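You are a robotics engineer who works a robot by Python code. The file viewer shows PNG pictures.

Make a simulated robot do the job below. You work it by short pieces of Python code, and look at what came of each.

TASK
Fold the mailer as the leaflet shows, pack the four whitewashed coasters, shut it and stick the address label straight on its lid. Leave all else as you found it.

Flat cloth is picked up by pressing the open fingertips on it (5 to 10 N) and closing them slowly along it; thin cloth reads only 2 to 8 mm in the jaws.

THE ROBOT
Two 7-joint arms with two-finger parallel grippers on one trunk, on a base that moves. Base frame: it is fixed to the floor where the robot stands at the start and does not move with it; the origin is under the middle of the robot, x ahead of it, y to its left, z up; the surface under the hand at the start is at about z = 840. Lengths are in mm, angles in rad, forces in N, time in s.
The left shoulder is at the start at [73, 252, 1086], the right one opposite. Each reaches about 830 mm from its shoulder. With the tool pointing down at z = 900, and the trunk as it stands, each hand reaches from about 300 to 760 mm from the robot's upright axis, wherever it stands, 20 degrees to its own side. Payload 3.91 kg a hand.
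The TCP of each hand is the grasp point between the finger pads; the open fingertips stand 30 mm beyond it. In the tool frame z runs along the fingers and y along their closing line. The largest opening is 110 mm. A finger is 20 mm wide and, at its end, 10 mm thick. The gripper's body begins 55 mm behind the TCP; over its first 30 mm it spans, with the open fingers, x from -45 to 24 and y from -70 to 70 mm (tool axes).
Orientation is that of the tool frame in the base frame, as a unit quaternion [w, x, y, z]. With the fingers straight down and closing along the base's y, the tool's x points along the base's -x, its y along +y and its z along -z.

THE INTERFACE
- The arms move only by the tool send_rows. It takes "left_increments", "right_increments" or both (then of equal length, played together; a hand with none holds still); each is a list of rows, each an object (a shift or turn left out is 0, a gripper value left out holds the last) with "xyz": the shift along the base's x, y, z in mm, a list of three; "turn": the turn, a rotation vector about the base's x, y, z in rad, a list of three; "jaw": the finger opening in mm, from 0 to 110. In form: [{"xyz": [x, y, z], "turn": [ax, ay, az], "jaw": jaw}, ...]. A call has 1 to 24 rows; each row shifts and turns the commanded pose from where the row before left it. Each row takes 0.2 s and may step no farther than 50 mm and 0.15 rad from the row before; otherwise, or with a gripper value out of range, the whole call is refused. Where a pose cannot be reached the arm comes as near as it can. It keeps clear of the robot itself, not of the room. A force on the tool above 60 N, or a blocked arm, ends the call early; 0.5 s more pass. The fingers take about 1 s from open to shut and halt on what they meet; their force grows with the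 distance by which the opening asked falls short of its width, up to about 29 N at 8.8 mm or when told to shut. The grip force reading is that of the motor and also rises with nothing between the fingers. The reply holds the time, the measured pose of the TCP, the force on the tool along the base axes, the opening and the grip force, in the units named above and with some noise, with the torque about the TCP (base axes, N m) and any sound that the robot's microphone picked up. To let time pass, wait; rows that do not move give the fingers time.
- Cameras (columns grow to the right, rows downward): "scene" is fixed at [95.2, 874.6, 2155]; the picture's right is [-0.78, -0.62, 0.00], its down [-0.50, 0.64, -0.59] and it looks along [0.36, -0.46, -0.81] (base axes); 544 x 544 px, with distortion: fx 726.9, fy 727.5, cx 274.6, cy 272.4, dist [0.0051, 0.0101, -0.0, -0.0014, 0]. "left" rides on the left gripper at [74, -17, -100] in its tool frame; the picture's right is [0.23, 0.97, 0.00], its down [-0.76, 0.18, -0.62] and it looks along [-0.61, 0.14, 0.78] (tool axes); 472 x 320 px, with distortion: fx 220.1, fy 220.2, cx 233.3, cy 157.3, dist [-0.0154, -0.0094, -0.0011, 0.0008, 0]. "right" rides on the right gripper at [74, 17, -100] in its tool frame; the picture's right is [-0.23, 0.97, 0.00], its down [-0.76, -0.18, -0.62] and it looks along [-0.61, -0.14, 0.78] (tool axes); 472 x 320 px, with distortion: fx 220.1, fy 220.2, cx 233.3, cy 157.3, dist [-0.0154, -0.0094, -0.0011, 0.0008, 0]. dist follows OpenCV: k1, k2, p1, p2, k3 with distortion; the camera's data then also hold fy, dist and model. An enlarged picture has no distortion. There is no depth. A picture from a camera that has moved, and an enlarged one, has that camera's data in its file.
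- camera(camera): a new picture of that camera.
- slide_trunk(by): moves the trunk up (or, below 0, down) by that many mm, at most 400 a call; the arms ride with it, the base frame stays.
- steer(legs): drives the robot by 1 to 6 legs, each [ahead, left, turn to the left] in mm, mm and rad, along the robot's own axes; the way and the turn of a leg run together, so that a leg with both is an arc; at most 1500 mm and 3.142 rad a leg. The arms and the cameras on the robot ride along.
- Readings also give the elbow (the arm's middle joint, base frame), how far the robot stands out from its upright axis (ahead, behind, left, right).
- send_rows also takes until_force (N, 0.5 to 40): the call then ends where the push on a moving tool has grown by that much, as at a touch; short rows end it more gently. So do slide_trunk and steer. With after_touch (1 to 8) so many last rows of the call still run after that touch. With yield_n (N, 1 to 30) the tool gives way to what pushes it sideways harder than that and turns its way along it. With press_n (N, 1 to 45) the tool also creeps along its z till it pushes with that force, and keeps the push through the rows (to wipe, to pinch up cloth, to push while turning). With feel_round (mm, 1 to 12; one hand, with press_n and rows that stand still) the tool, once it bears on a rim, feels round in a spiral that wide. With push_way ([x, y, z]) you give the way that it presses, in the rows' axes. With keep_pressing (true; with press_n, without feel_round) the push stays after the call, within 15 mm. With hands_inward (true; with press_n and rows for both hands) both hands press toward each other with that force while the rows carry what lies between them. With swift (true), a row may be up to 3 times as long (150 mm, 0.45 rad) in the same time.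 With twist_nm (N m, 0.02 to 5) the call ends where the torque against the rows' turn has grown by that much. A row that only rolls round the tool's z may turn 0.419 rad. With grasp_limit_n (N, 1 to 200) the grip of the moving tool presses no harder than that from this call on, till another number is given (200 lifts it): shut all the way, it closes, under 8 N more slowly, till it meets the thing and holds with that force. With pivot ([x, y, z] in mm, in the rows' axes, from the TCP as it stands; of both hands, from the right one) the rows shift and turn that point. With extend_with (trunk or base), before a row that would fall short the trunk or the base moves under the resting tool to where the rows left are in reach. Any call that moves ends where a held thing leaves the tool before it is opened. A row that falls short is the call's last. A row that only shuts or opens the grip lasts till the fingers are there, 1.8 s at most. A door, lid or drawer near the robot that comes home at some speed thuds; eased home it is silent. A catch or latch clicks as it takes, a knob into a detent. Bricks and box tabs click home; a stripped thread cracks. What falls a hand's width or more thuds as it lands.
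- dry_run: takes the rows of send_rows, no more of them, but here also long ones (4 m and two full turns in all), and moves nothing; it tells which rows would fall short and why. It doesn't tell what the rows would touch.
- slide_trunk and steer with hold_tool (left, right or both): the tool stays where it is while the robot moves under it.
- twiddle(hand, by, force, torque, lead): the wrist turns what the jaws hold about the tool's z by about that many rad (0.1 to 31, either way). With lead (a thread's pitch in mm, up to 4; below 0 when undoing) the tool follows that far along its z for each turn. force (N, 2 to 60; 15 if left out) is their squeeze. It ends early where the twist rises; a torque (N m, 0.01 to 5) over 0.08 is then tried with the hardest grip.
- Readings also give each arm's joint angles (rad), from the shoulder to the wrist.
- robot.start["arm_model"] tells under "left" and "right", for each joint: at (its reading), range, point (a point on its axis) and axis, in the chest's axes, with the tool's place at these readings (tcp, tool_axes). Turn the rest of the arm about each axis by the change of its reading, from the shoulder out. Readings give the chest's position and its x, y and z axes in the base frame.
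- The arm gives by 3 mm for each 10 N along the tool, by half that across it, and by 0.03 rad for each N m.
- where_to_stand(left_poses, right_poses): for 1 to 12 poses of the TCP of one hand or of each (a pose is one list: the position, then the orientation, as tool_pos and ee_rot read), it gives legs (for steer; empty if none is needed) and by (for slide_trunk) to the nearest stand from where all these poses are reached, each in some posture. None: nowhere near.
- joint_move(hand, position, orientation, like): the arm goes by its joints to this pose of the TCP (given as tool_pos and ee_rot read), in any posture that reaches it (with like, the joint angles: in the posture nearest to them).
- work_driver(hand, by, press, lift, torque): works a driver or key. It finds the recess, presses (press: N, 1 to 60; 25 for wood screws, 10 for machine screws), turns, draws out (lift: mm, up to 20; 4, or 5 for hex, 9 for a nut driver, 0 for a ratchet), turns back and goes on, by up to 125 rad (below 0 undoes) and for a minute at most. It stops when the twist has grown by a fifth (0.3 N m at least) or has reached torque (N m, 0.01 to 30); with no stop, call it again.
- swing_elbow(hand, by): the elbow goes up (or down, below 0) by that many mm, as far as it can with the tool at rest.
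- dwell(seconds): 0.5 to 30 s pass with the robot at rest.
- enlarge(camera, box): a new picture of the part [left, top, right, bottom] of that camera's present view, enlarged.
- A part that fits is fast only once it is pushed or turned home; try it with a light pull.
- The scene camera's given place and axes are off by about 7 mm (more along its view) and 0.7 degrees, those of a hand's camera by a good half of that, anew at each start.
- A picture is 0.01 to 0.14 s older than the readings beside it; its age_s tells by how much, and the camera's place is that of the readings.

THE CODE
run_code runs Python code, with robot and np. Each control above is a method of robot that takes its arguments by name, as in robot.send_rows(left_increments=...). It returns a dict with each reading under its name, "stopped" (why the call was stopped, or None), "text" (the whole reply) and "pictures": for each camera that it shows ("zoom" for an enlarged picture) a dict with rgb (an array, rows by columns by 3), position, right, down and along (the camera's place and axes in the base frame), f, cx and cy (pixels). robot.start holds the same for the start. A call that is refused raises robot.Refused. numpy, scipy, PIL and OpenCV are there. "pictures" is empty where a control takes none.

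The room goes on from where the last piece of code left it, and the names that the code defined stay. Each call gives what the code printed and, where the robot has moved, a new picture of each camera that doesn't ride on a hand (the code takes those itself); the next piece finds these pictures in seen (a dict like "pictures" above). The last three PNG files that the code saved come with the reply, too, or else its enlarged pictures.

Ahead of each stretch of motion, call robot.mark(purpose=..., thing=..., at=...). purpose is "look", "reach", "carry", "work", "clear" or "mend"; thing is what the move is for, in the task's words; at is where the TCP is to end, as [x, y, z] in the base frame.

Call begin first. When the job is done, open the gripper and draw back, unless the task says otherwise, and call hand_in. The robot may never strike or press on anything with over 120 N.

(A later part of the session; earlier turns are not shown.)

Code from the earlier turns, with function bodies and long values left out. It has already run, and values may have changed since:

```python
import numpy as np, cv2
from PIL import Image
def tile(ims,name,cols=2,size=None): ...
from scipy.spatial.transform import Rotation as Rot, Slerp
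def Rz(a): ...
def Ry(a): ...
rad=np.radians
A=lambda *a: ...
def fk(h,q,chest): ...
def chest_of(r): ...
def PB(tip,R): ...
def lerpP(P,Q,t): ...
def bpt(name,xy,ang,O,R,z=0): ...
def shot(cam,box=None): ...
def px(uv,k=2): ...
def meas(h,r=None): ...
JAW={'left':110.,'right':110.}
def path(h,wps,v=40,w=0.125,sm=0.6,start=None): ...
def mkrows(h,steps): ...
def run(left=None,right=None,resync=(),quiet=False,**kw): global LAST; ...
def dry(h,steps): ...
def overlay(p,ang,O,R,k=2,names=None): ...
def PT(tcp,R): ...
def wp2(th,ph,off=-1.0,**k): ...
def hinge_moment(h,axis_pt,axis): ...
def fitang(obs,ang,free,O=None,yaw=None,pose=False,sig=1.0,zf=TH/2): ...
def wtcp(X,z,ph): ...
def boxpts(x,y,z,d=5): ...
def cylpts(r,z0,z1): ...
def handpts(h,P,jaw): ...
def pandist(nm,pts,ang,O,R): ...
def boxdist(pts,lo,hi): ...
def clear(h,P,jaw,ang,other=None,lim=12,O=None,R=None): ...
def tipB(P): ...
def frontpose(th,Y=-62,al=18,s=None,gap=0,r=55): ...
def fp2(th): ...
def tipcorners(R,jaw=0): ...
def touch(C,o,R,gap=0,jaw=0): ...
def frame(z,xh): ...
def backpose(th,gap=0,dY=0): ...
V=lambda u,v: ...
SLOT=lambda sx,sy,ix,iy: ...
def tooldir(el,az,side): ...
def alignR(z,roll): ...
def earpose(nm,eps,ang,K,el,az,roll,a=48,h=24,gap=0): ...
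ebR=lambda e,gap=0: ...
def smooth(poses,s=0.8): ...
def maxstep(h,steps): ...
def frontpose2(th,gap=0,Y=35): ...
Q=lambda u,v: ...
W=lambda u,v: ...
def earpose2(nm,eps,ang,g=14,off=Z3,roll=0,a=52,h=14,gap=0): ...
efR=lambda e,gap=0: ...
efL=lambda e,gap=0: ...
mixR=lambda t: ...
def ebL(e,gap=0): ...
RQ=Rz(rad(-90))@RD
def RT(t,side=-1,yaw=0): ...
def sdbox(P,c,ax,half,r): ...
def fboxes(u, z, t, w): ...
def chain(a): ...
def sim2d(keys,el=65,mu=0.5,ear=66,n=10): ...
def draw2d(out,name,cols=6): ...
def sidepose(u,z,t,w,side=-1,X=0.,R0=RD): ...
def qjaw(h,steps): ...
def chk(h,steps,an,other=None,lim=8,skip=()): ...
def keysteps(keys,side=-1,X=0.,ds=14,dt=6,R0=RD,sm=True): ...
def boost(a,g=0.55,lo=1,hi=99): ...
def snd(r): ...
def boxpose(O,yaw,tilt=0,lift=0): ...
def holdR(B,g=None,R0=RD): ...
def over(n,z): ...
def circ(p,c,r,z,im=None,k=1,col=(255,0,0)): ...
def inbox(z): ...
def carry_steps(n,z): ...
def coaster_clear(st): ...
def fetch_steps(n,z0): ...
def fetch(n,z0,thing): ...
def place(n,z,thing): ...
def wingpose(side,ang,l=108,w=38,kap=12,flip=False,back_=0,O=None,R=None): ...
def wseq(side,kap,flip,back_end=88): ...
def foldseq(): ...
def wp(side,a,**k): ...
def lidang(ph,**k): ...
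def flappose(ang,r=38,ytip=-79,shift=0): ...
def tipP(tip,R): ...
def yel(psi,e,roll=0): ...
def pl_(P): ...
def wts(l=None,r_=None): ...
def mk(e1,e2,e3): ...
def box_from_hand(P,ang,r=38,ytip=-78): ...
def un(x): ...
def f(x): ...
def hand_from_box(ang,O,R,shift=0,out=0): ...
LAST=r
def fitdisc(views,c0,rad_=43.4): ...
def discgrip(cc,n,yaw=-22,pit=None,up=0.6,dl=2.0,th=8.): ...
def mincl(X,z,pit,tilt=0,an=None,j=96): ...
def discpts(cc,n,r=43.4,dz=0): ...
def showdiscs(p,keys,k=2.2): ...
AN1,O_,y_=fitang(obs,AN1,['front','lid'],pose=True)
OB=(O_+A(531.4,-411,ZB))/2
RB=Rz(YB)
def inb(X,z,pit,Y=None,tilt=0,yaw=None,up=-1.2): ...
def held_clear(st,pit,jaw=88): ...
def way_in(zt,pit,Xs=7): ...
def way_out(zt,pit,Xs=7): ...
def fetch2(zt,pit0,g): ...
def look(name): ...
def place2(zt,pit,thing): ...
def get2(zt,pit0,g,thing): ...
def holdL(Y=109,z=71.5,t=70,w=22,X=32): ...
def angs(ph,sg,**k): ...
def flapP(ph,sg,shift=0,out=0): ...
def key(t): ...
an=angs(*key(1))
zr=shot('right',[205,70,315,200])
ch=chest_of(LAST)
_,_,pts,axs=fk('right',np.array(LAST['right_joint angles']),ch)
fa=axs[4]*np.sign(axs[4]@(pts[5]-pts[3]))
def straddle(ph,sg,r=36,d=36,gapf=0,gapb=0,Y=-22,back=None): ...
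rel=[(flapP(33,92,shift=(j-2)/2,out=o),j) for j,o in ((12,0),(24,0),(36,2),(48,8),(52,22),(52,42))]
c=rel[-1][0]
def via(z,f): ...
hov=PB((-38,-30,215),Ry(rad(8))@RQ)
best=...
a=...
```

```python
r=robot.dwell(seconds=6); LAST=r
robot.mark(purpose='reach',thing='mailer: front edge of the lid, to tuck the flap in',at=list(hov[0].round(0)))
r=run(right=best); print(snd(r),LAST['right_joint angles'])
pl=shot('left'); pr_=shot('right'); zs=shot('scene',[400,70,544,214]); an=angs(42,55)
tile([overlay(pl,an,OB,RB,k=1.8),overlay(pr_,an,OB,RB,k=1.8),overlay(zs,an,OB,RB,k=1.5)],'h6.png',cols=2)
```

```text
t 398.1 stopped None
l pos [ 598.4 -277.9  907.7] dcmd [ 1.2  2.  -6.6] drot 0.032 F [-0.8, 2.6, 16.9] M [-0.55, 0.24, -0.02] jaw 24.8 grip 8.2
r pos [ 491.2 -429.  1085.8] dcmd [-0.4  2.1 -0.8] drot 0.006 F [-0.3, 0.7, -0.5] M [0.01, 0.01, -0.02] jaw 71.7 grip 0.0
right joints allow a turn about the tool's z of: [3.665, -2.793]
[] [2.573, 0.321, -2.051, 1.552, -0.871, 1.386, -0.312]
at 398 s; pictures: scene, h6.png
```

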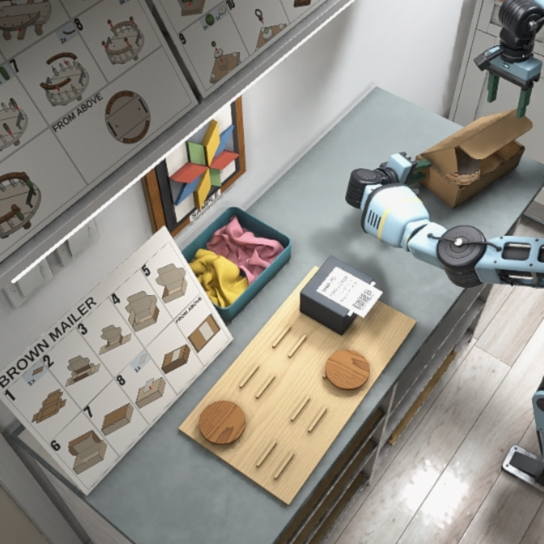

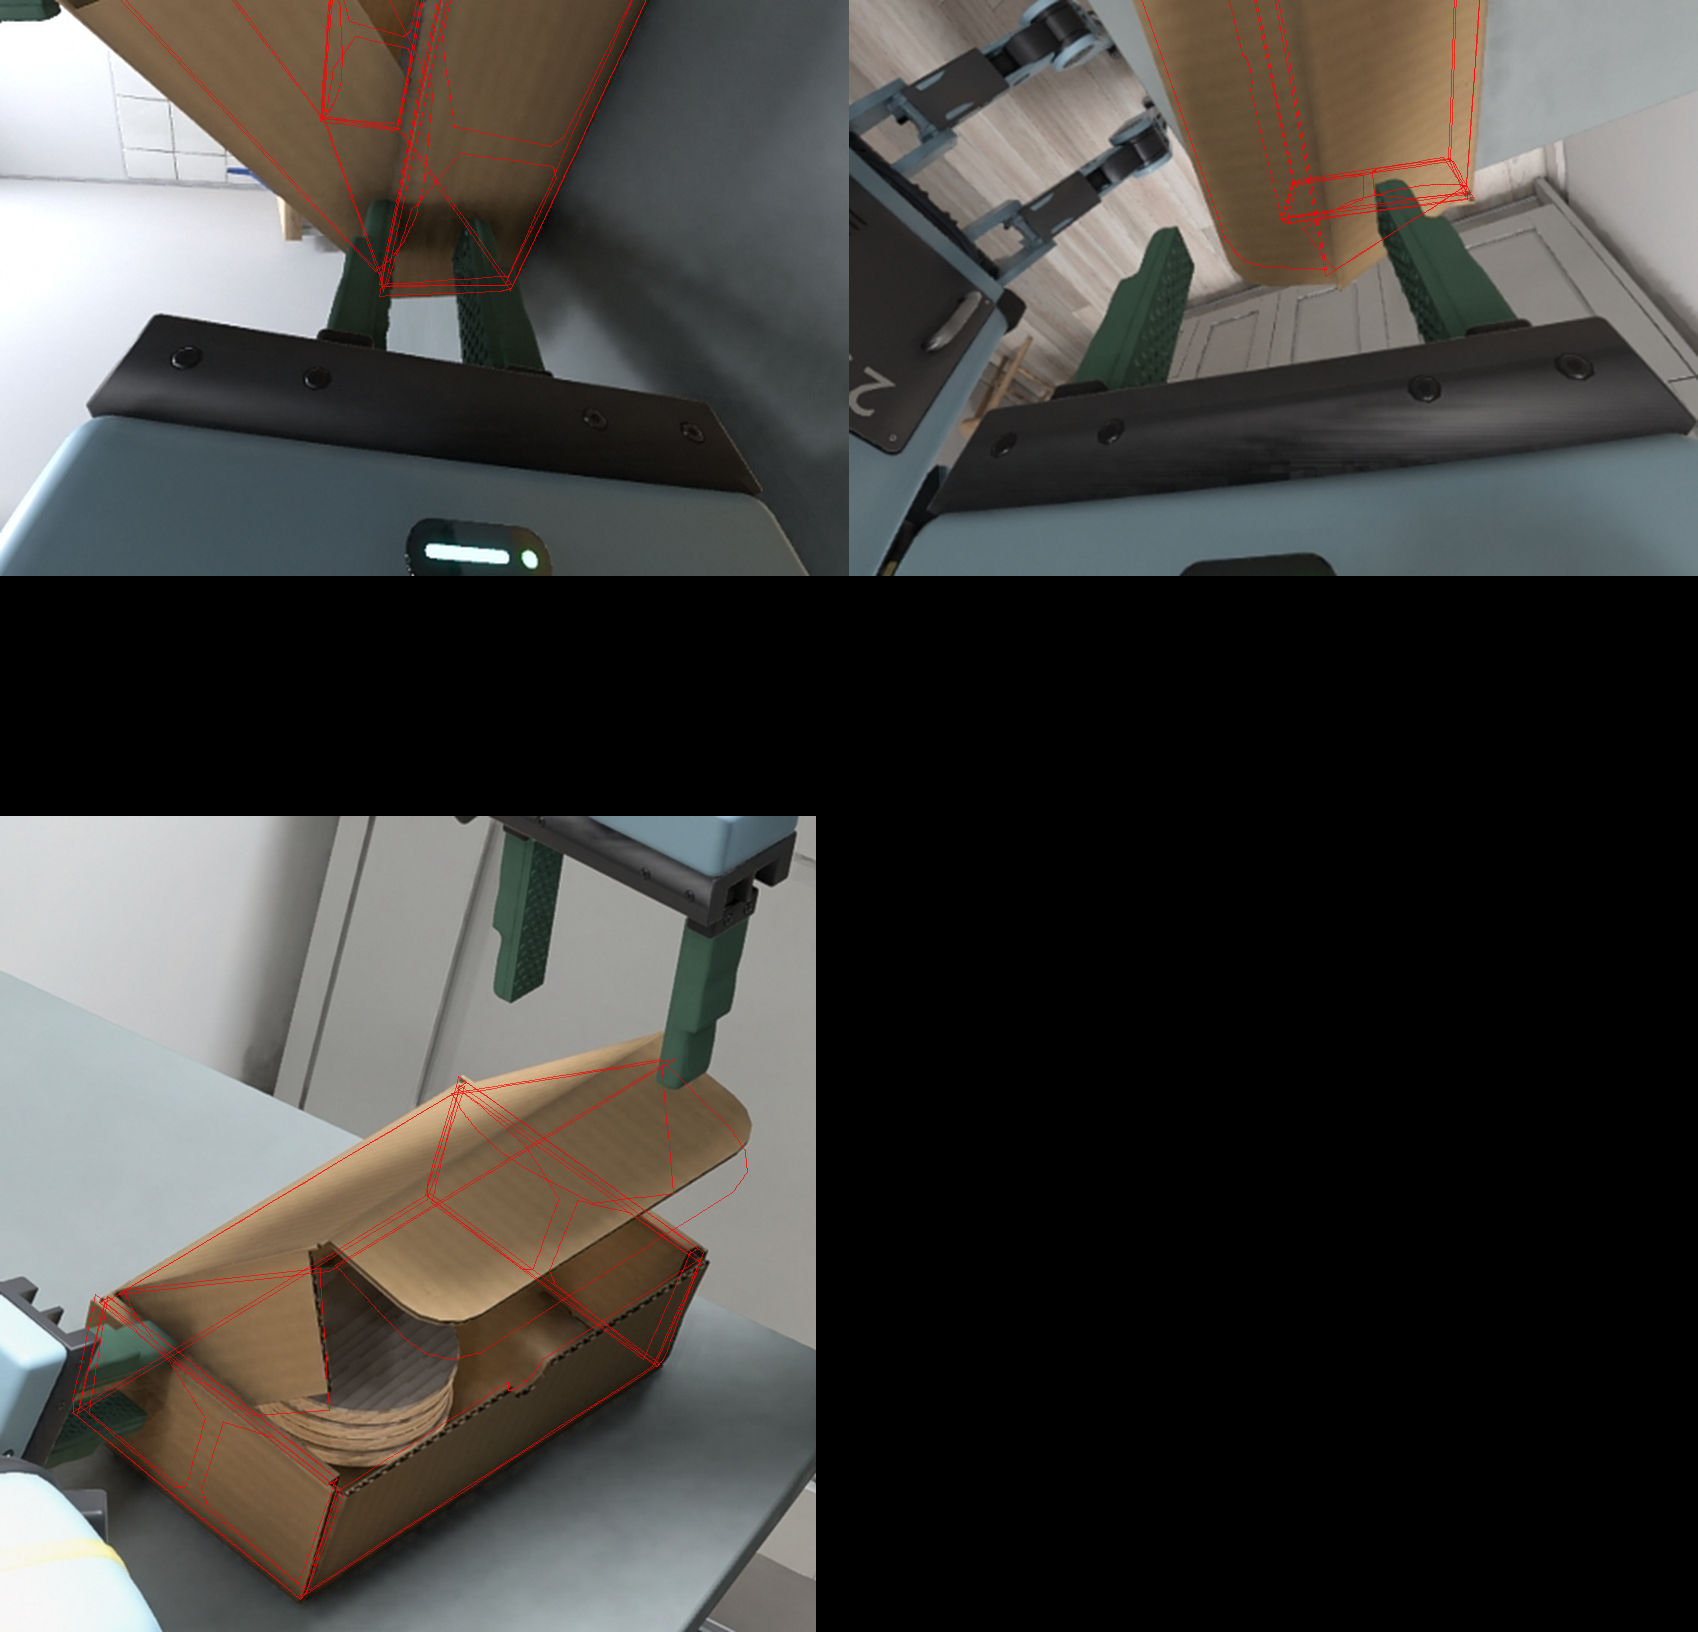

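```python
pl=shot('left'); pr_=shot('right'); ps=shot('scene'); zs=shot('scene',[400,70,544,214])
an=angs(47.5,51)
tile([overlay(pl,an,OB,RB,2,['lid','flap','front','wL','wR']),overlay(pr_,an,OB,RB,2,['lid','flap','front','wL','wR'])],'c1.png',2)
overlay(zs,an,OB,RB,1.5,['lid','flap','front','wL','wR']).save('c2.png')
Image.fromarray(ps['rgb']).resize((1088,1088),Image.LANCZOS).save('c3.png')
```

```text
at 398 s; pictures: c1.png, c2.png, c3.png
```

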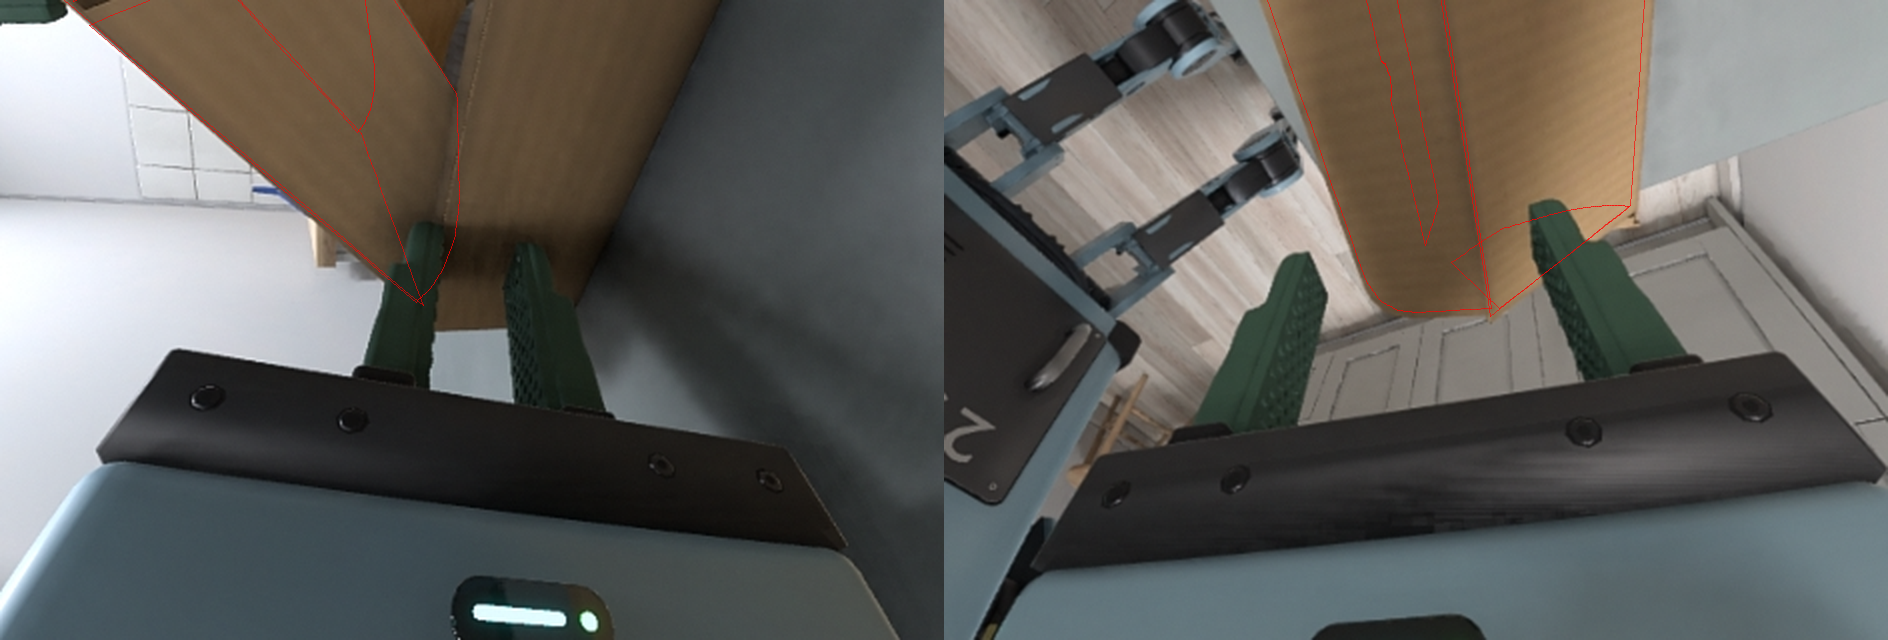

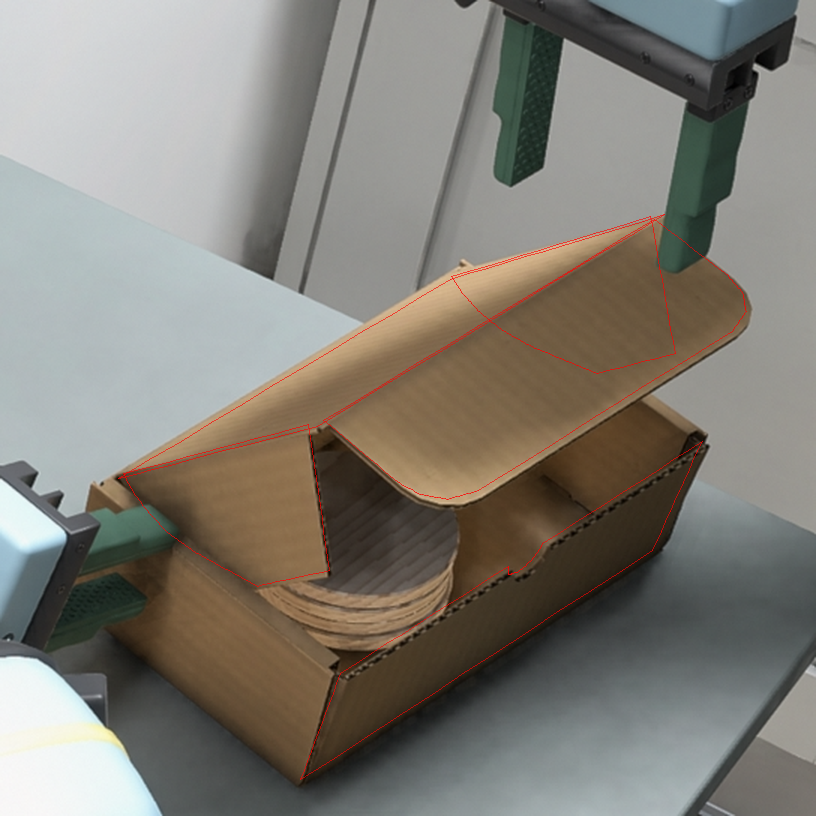

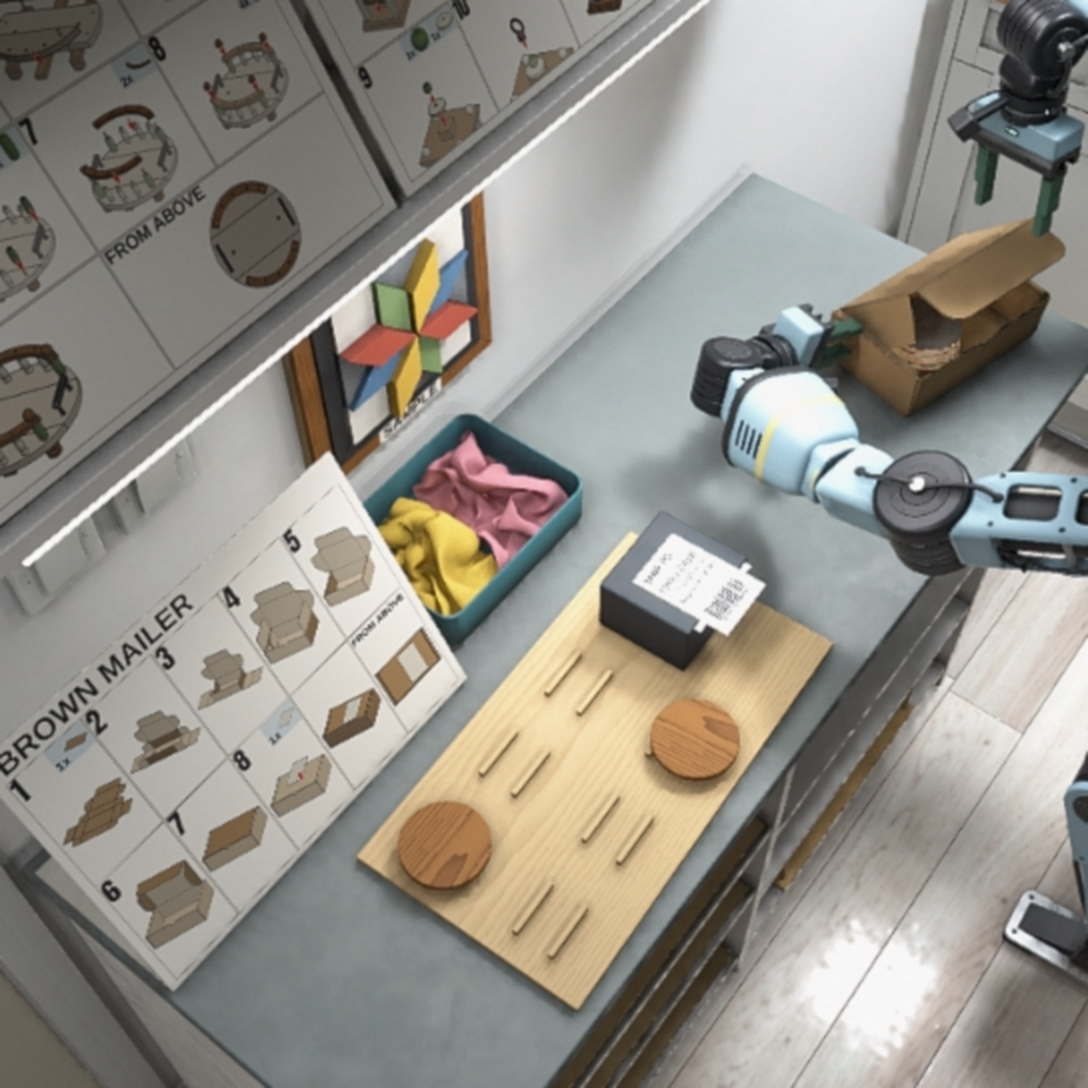

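```python
seq=[(47.5,51),(44,60),(40,70),(37,80),(34.5,90),(32.5,98),(31,105)]
S0=straddle(47.5,51,gapf=9,gapb=9)
print('tilt',S0[2],S0[1])
wps=[(S0[0],straddle(47.5,51)[1]+3,30)]
for ph,sg in seq:
    P,wd,t,a=straddle(ph,sg); wps.append((P,wd,12)); print(ph,sg,tipB(P),round(wd,1),round(t,1), ((bpt('flap',[(330,0)],a,OB,RB)[0]-OB)@RB).round(1), clear('right',P,wd,a,other=(meas('left'),22),lim=10))
stR=qjaw('right',path('right',wps,v=30,w=0.10,sm=0.5))
print([j for _,j in stR])
dry('right',stR)
for ph,sg in [(26,105),(21,105),(18,105)]:
    P,wd,t,a=straddle(ph,sg); print(ph,sg,tipB(P),round(wd,1),round(t,1), ((bpt('flap',[(330,0)],a,OB,RB)[0]-OB)@RB).round(1), clear('right',P,wd,a,other=(meas('left'),22),lim=10))
st2=qjaw('right',path('right',wps+[(straddle(21,105)[0],45,12)],v=30,w=0.10,sm=0.5)); dry('right',st2)
```

```text
tilt -21.99999999999998 73.81161795775992
47.5 51 [-28. -22. 152.] 66.1 -22.0 [-84.7  -0.  161.6] {'f:lid': -0.0, 'f:flap': 0.0}
44 60 [-33. -22. 143.] 63.6 -14.0 [-88.2   0.  142.7] {'f:lid': -0.0, 'f:flap': -0.0}
40 70 [-36. -22. 133.] 60.4 -5.0 [-88.4  -0.  121.9] {'f:lid': -0.0, 'f:flap': -0.0}
37 80 [-38. -22. 125.] 56.8 3.0 [-84.4  -0.  105.2] {'f:lid': 0.0, 'f:flap': 0.0}
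34.5 90 [-38. -22. 119.] 52.7 10.5 [-77.5   0.   91.8] {'f:lid': -0.0, 'f:flap': 0.0}
32.5 98 [-37. -22. 114.] 49.1 16.5 [-70.6  -0.   82.6] {'f:lid': -0.0, 'f:flap': -0.0}
31 105 [-37. -22. 110.] 45.8 21.5 [-63.8  -0.   76.5] {'f:lid': 0.0, 'f:flap': 0.0}
[72.0, 72.0, 72.0, 66.64, 66.64, 62.73, 62.73, 58.55, 58.55, 53.27, 53.27, 45.81, 45.81]
right 13 rows: every row is in reach
26 105 [-40. -22. 101.] 45.8 26.5 [-64.1  -0.   65.1] {'f:lid': -0.0, 'f:flap': 0.0}
21 105 [-42. -22.  92.] 45.8 31.5 [-63.3  -0.   53.8] {'f:front': 5.4, 'f:lid': -0.0, 'f:flap': -0.0}
18 105 [-43. -22.  86.] 45.8 34.5 [-62.4  -0.   47.1] {'f:front': 0.2, 'f:lid': -0.0, 'f:flap': 0.0}
right 15 rows: every row is in reach
at 398 s; pictures: scene
```

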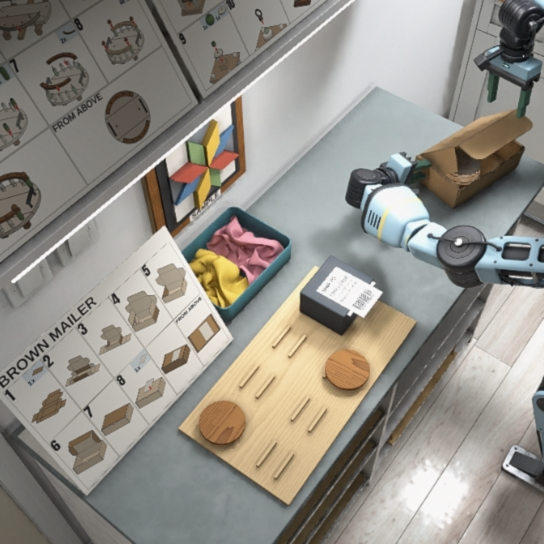

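```python
wps=[(S0[0],straddle(47.5,51)[1]+3,25)]
for ph,sg in seq:
    P,wd,t,a=straddle(ph,sg); wps.append((P,wd-1.5*(sg-51)/54,6))
stR=qjaw('right',path('right',wps,v=30,w=0.07,sm=0.5)); stR+= [stR[-1]]*2
print([j for _,j in stR])
robot.mark(purpose='work',thing='tuck flap and lid of the mailer',at=list(map(float,stR[-1][0][0])))
r=run(right=stR)
pl=shot('left'); pr_=shot('right'); zs=shot('scene',[400,70,544,214])
an=angs(31,105)
tile([overlay(pl,an,OB,RB,2,['lid','flap','front','wL','wR']),overlay(pr_,an,OB,RB,2,['lid','flap','front','wL','wR'])],'c4.png',2)
overlay(zs,an,OB,RB,1.5,['lid','flap','front','wL','wR']).save('c5.png')
```

```text
[72.0, 72.0, 72.0, 72.0, 67.65, 67.65, 67.65, 63.18, 63.18, 63.18, 58.6, 58.6, 54.68, 54.68, 50.2, 50.2, 44.31, 44.31, 44.31, 44.31]
t 402.2 stopped None
l pos [ 597.2 -278.3  907.2] dcmd [ 0.   1.6 -7.1] drot 0.032 F [-0.3, 3.0, 17.7] M [-0.54, 0.22, 0.01] jaw 24.8 grip 8.5
r pos [ 477.6 -420.4  979.9] dcmd [-2.6 -0.4 -0.2] drot 0.008 F [-3.8, 0.9, 3.4] M [0.04, 0.2, 0.02] jaw 44.7 grip 2.0
right joints allow a turn about the tool's z of: [2.618, -3.316]
at 402 s; pictures: scene, c4.png, c5.png
```

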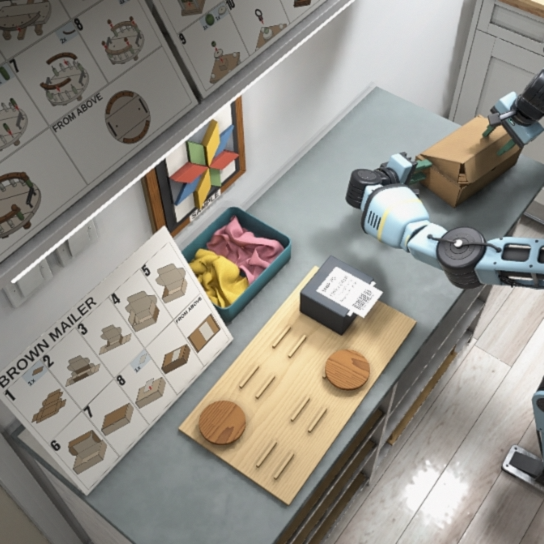

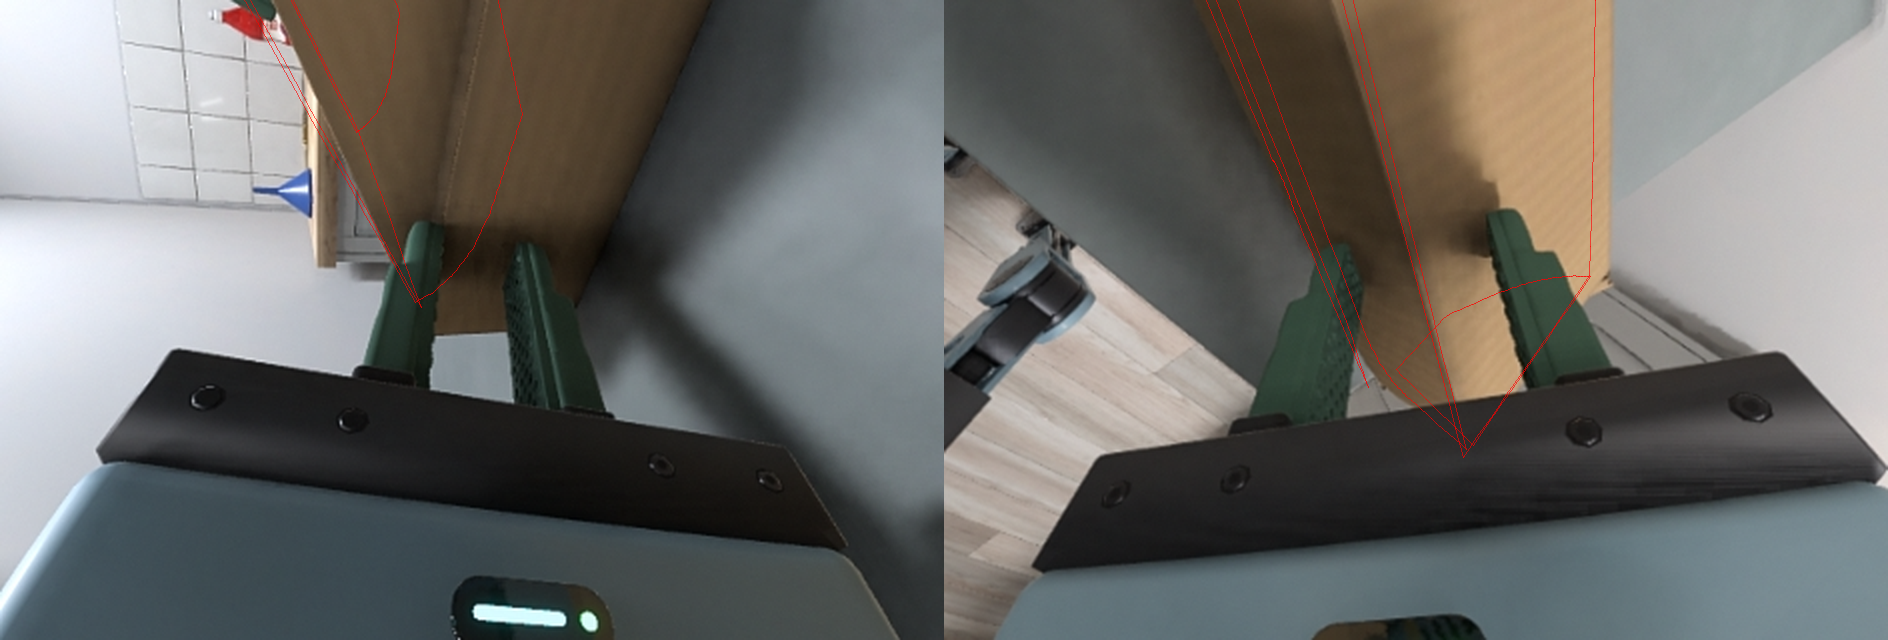

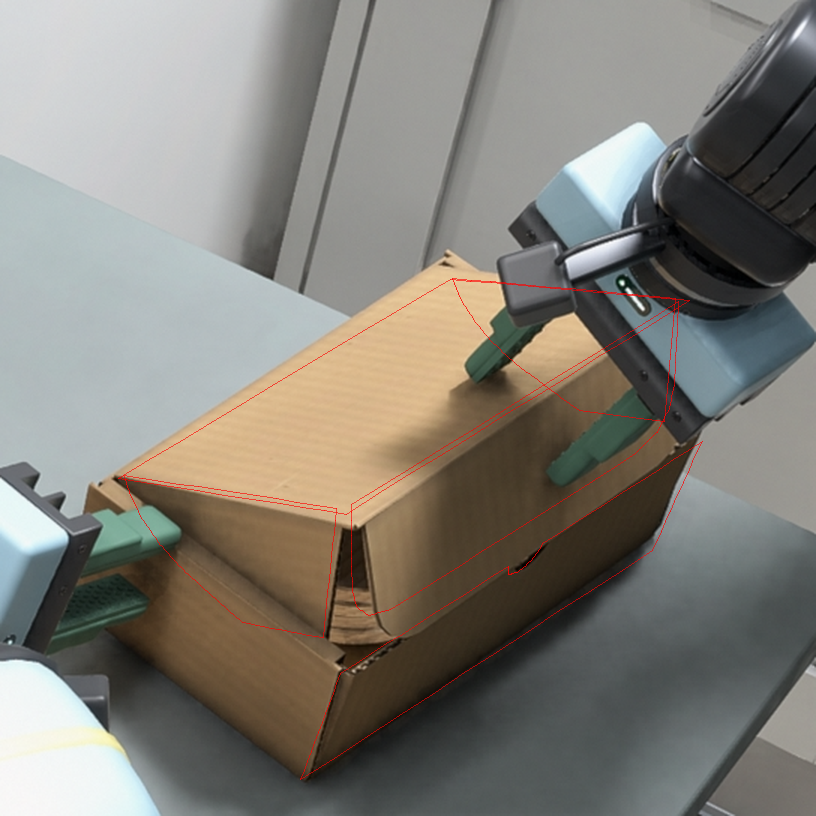

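```python
z1=shot('scene',[435,140,495,200]); z2=shot('scene',[470,105,544,179])
print(zs['rgb'].shape,z1['rgb'].shape)
Image.fromarray(zs['rgb']).resize((1632,1632),Image.LANCZOS).save('c6.png')
tile([z1['rgb'],z2['rgb']],'c7.png',2,1.6)
zr=shot('right',[100,0,340,210]); print(zr['rgb'].shape)
Image.fromarray(boost(zr['rgb']) if True else zr['rgb']).resize((int(zr['rgb'].shape[1]*2.5),int(zr['rgb'].shape[0]*2.5)),Image.LANCZOS).save('c8.png')
```

```text
(544, 544, 3) (544, 544, 3)
(319, 472, 3)
at 402 s; pictures: c6.png, c7.png, c8.png
```

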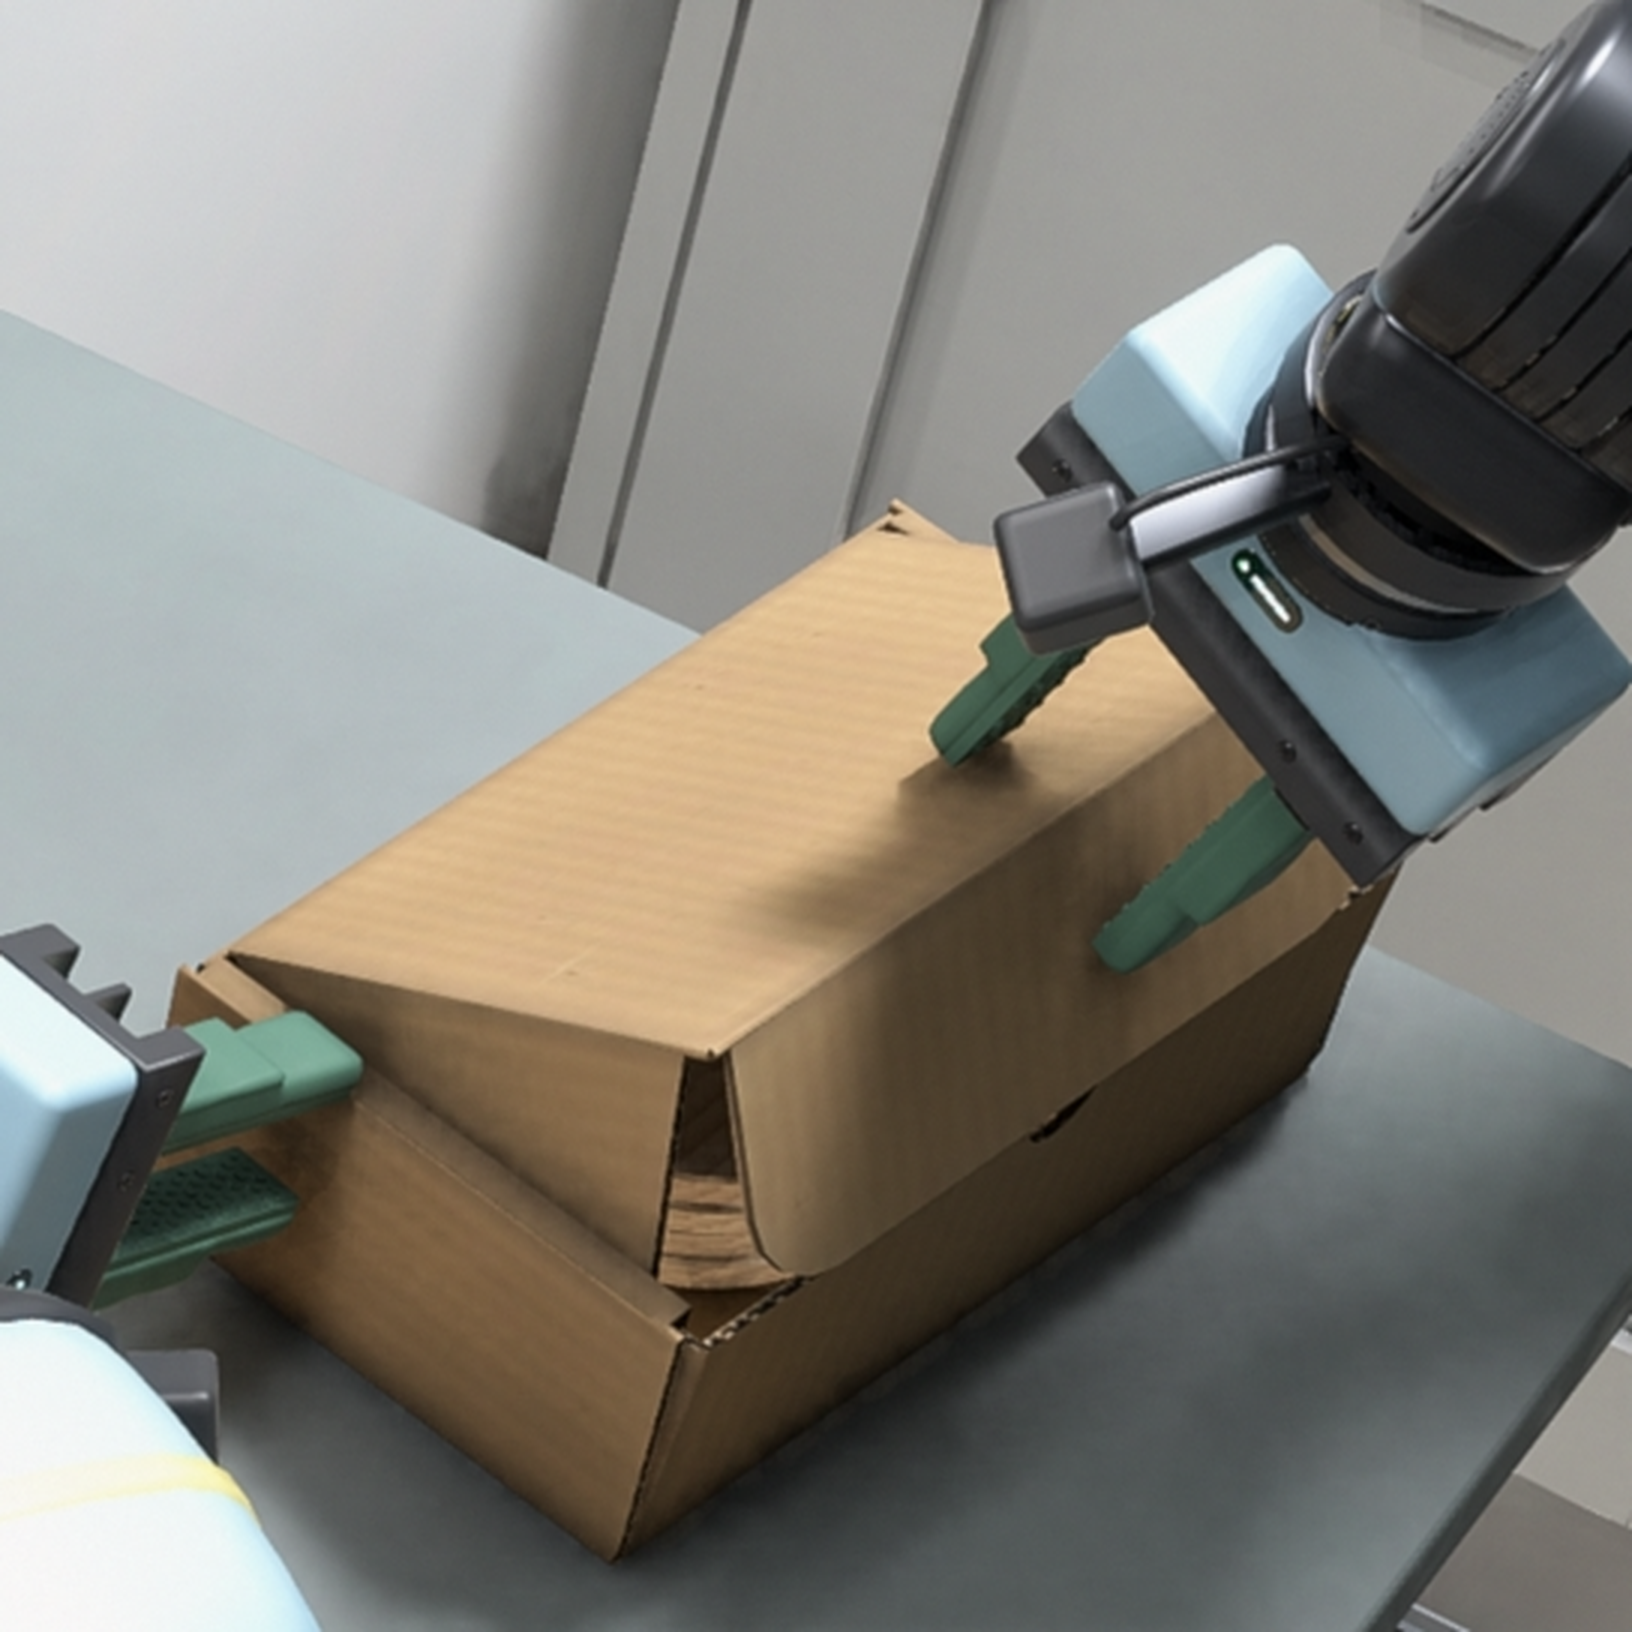

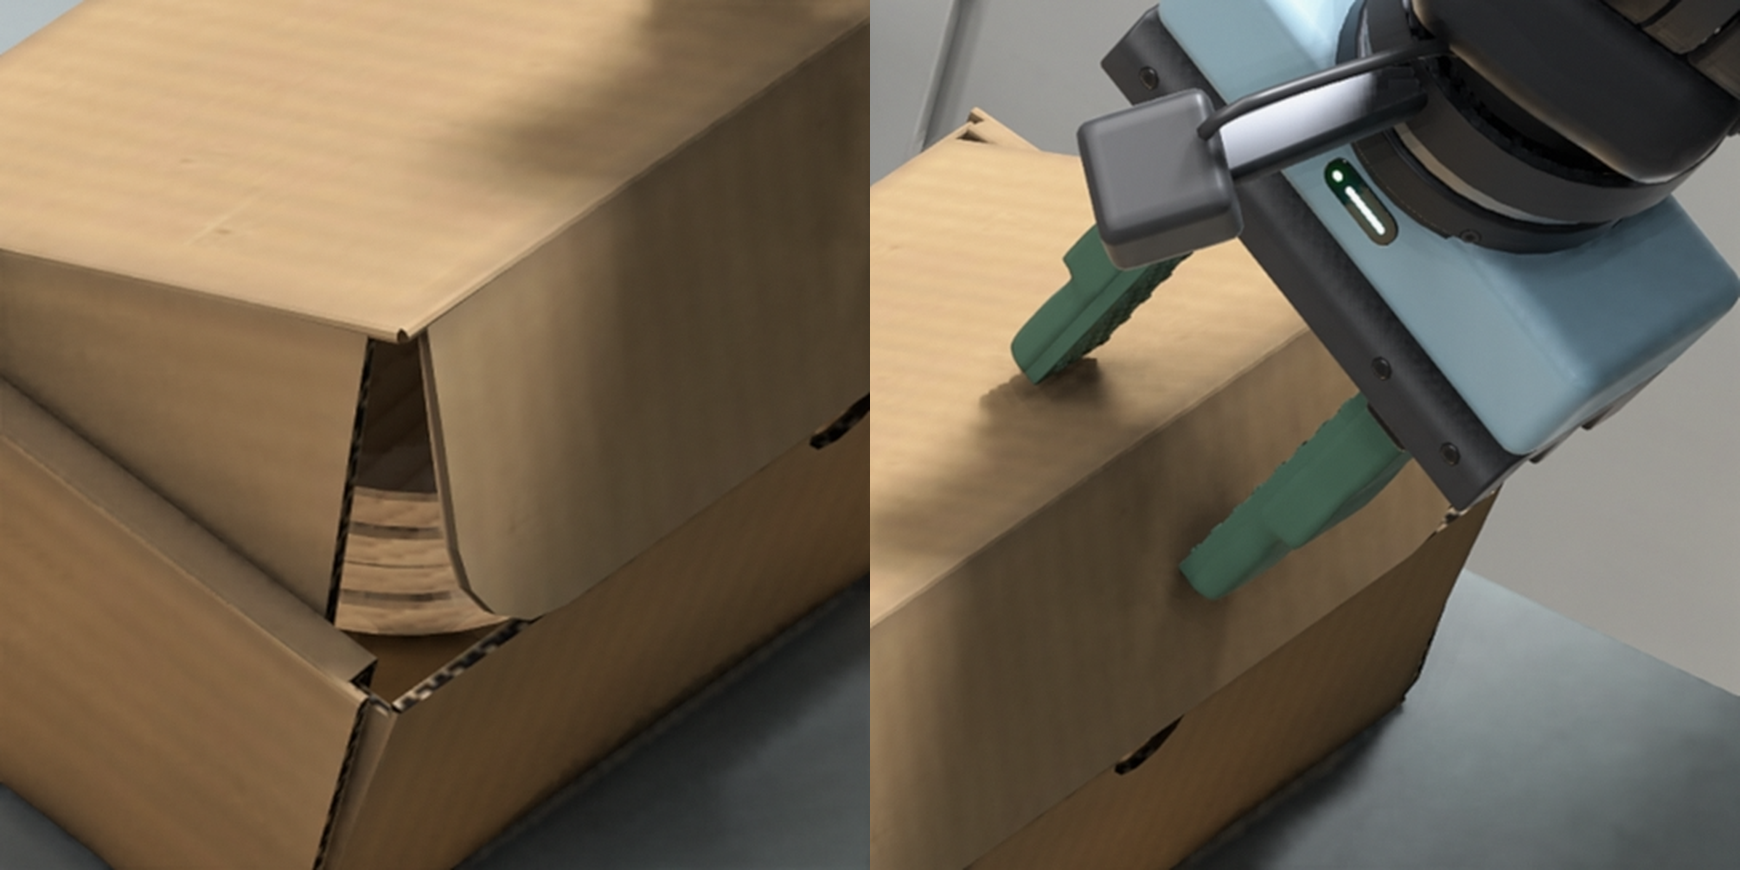

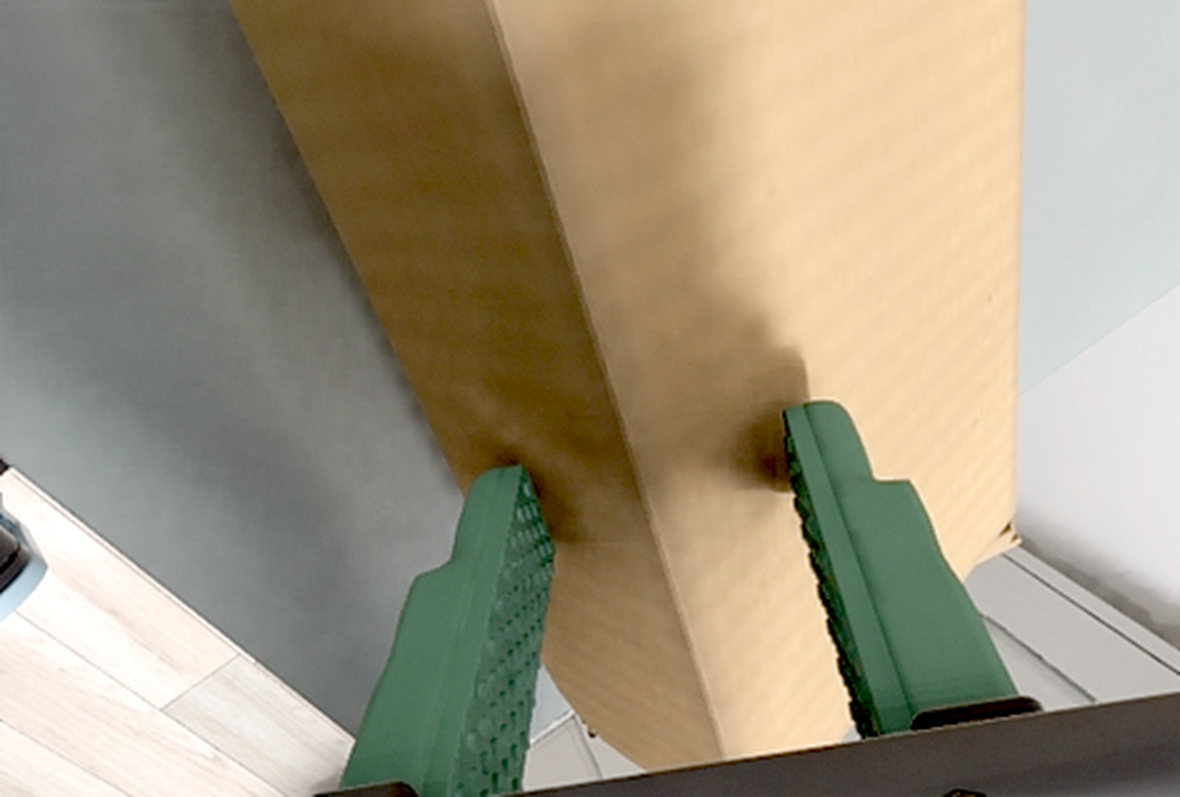

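```python
obs=[(zs,'lid',(268,101.3),px((712,1055),3),0),(zs,'lid',(136.3,101.3),px((232,953),3),-1),(zs,'lid',(136.3,-101.3),px((885,531),3),-1),
(zs,'front',(-136.3,109.5),px((703,1348),3),-1.25),(zs,'sL',(-68,112),px((617,1560),3),-1.25),(zs,'front',(-68,-109.5),px((1308,1077),3),-1.25),
(zs,'flap',(268,96.5),px((730,1050),3),-1.25),(zs,'flap',(308,96.5),px((750,1205),3),-1.25),(zs,'flap',(330,74),px((838,1262),3),-1.25),(zs,'flap',(330,-74),px((1325,920),3),-1.25),
(zs,'sR',(69.8,-181.7),px((895,500),3),-1.25),(zs,'sL',(69.8,181.7),px((180,966),3),-1.25),(zs,'sL',(-69.8,181.7),px((678,1340),3),-1.25)]
an2,O2,Y2=fitang(obs,angs(28,92),['lid','flap','front','back'],pose=True)
print('phi',180-an2['lid']-an2['back'], ((bpt('flap',[(330,0)],an2,O2,Rz(Y2))[0]-O2)@Rz(Y2)).round(1), ((bpt('front',[(-136.3,30)],an2,O2,Rz(Y2))[0]-O2)@Rz(Y2)).round(1))
tile([overlay(pl,an2,O2,Rz(Y2),2,['lid','flap','front','wL','wR']),overlay(pr_,an2,O2,Rz(Y2),2,['lid','flap','front','wL','wR'])],'c9.png',2)
overlay(zs,an2,O2,Rz(Y2),2.5,['lid','flap','front','wL','sL']).save('c10.png')
print(clear('right',meas('right'),44.7,an2,lim=15,O=O2,R=Rz(Y2)))
```

```text
{'lid': 59.9, 'flap': 94.2, 'front': 86.7, 'back': 92.2} [ 534.5 -412.9  841.9] yaw -12.15 res [ 0.2 -1.1  0.8 -0.7 -1.6  0.9  0.4 -0.5 -1.9  0.6 -1.3  0.9  0.8 -2.   1.3  1.9  1.  -1.1 -2.3  2.1  1.2  0.1  0.6 -0.6  0.8 -0.2]
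phi 27.84693501880382 [-76.   0.  73.] [-71.9  30.   68.2]
{'f:lid': 1.6, 'f:flap': -0.8}
at 402 s; pictures: c9.png, c10.png
```

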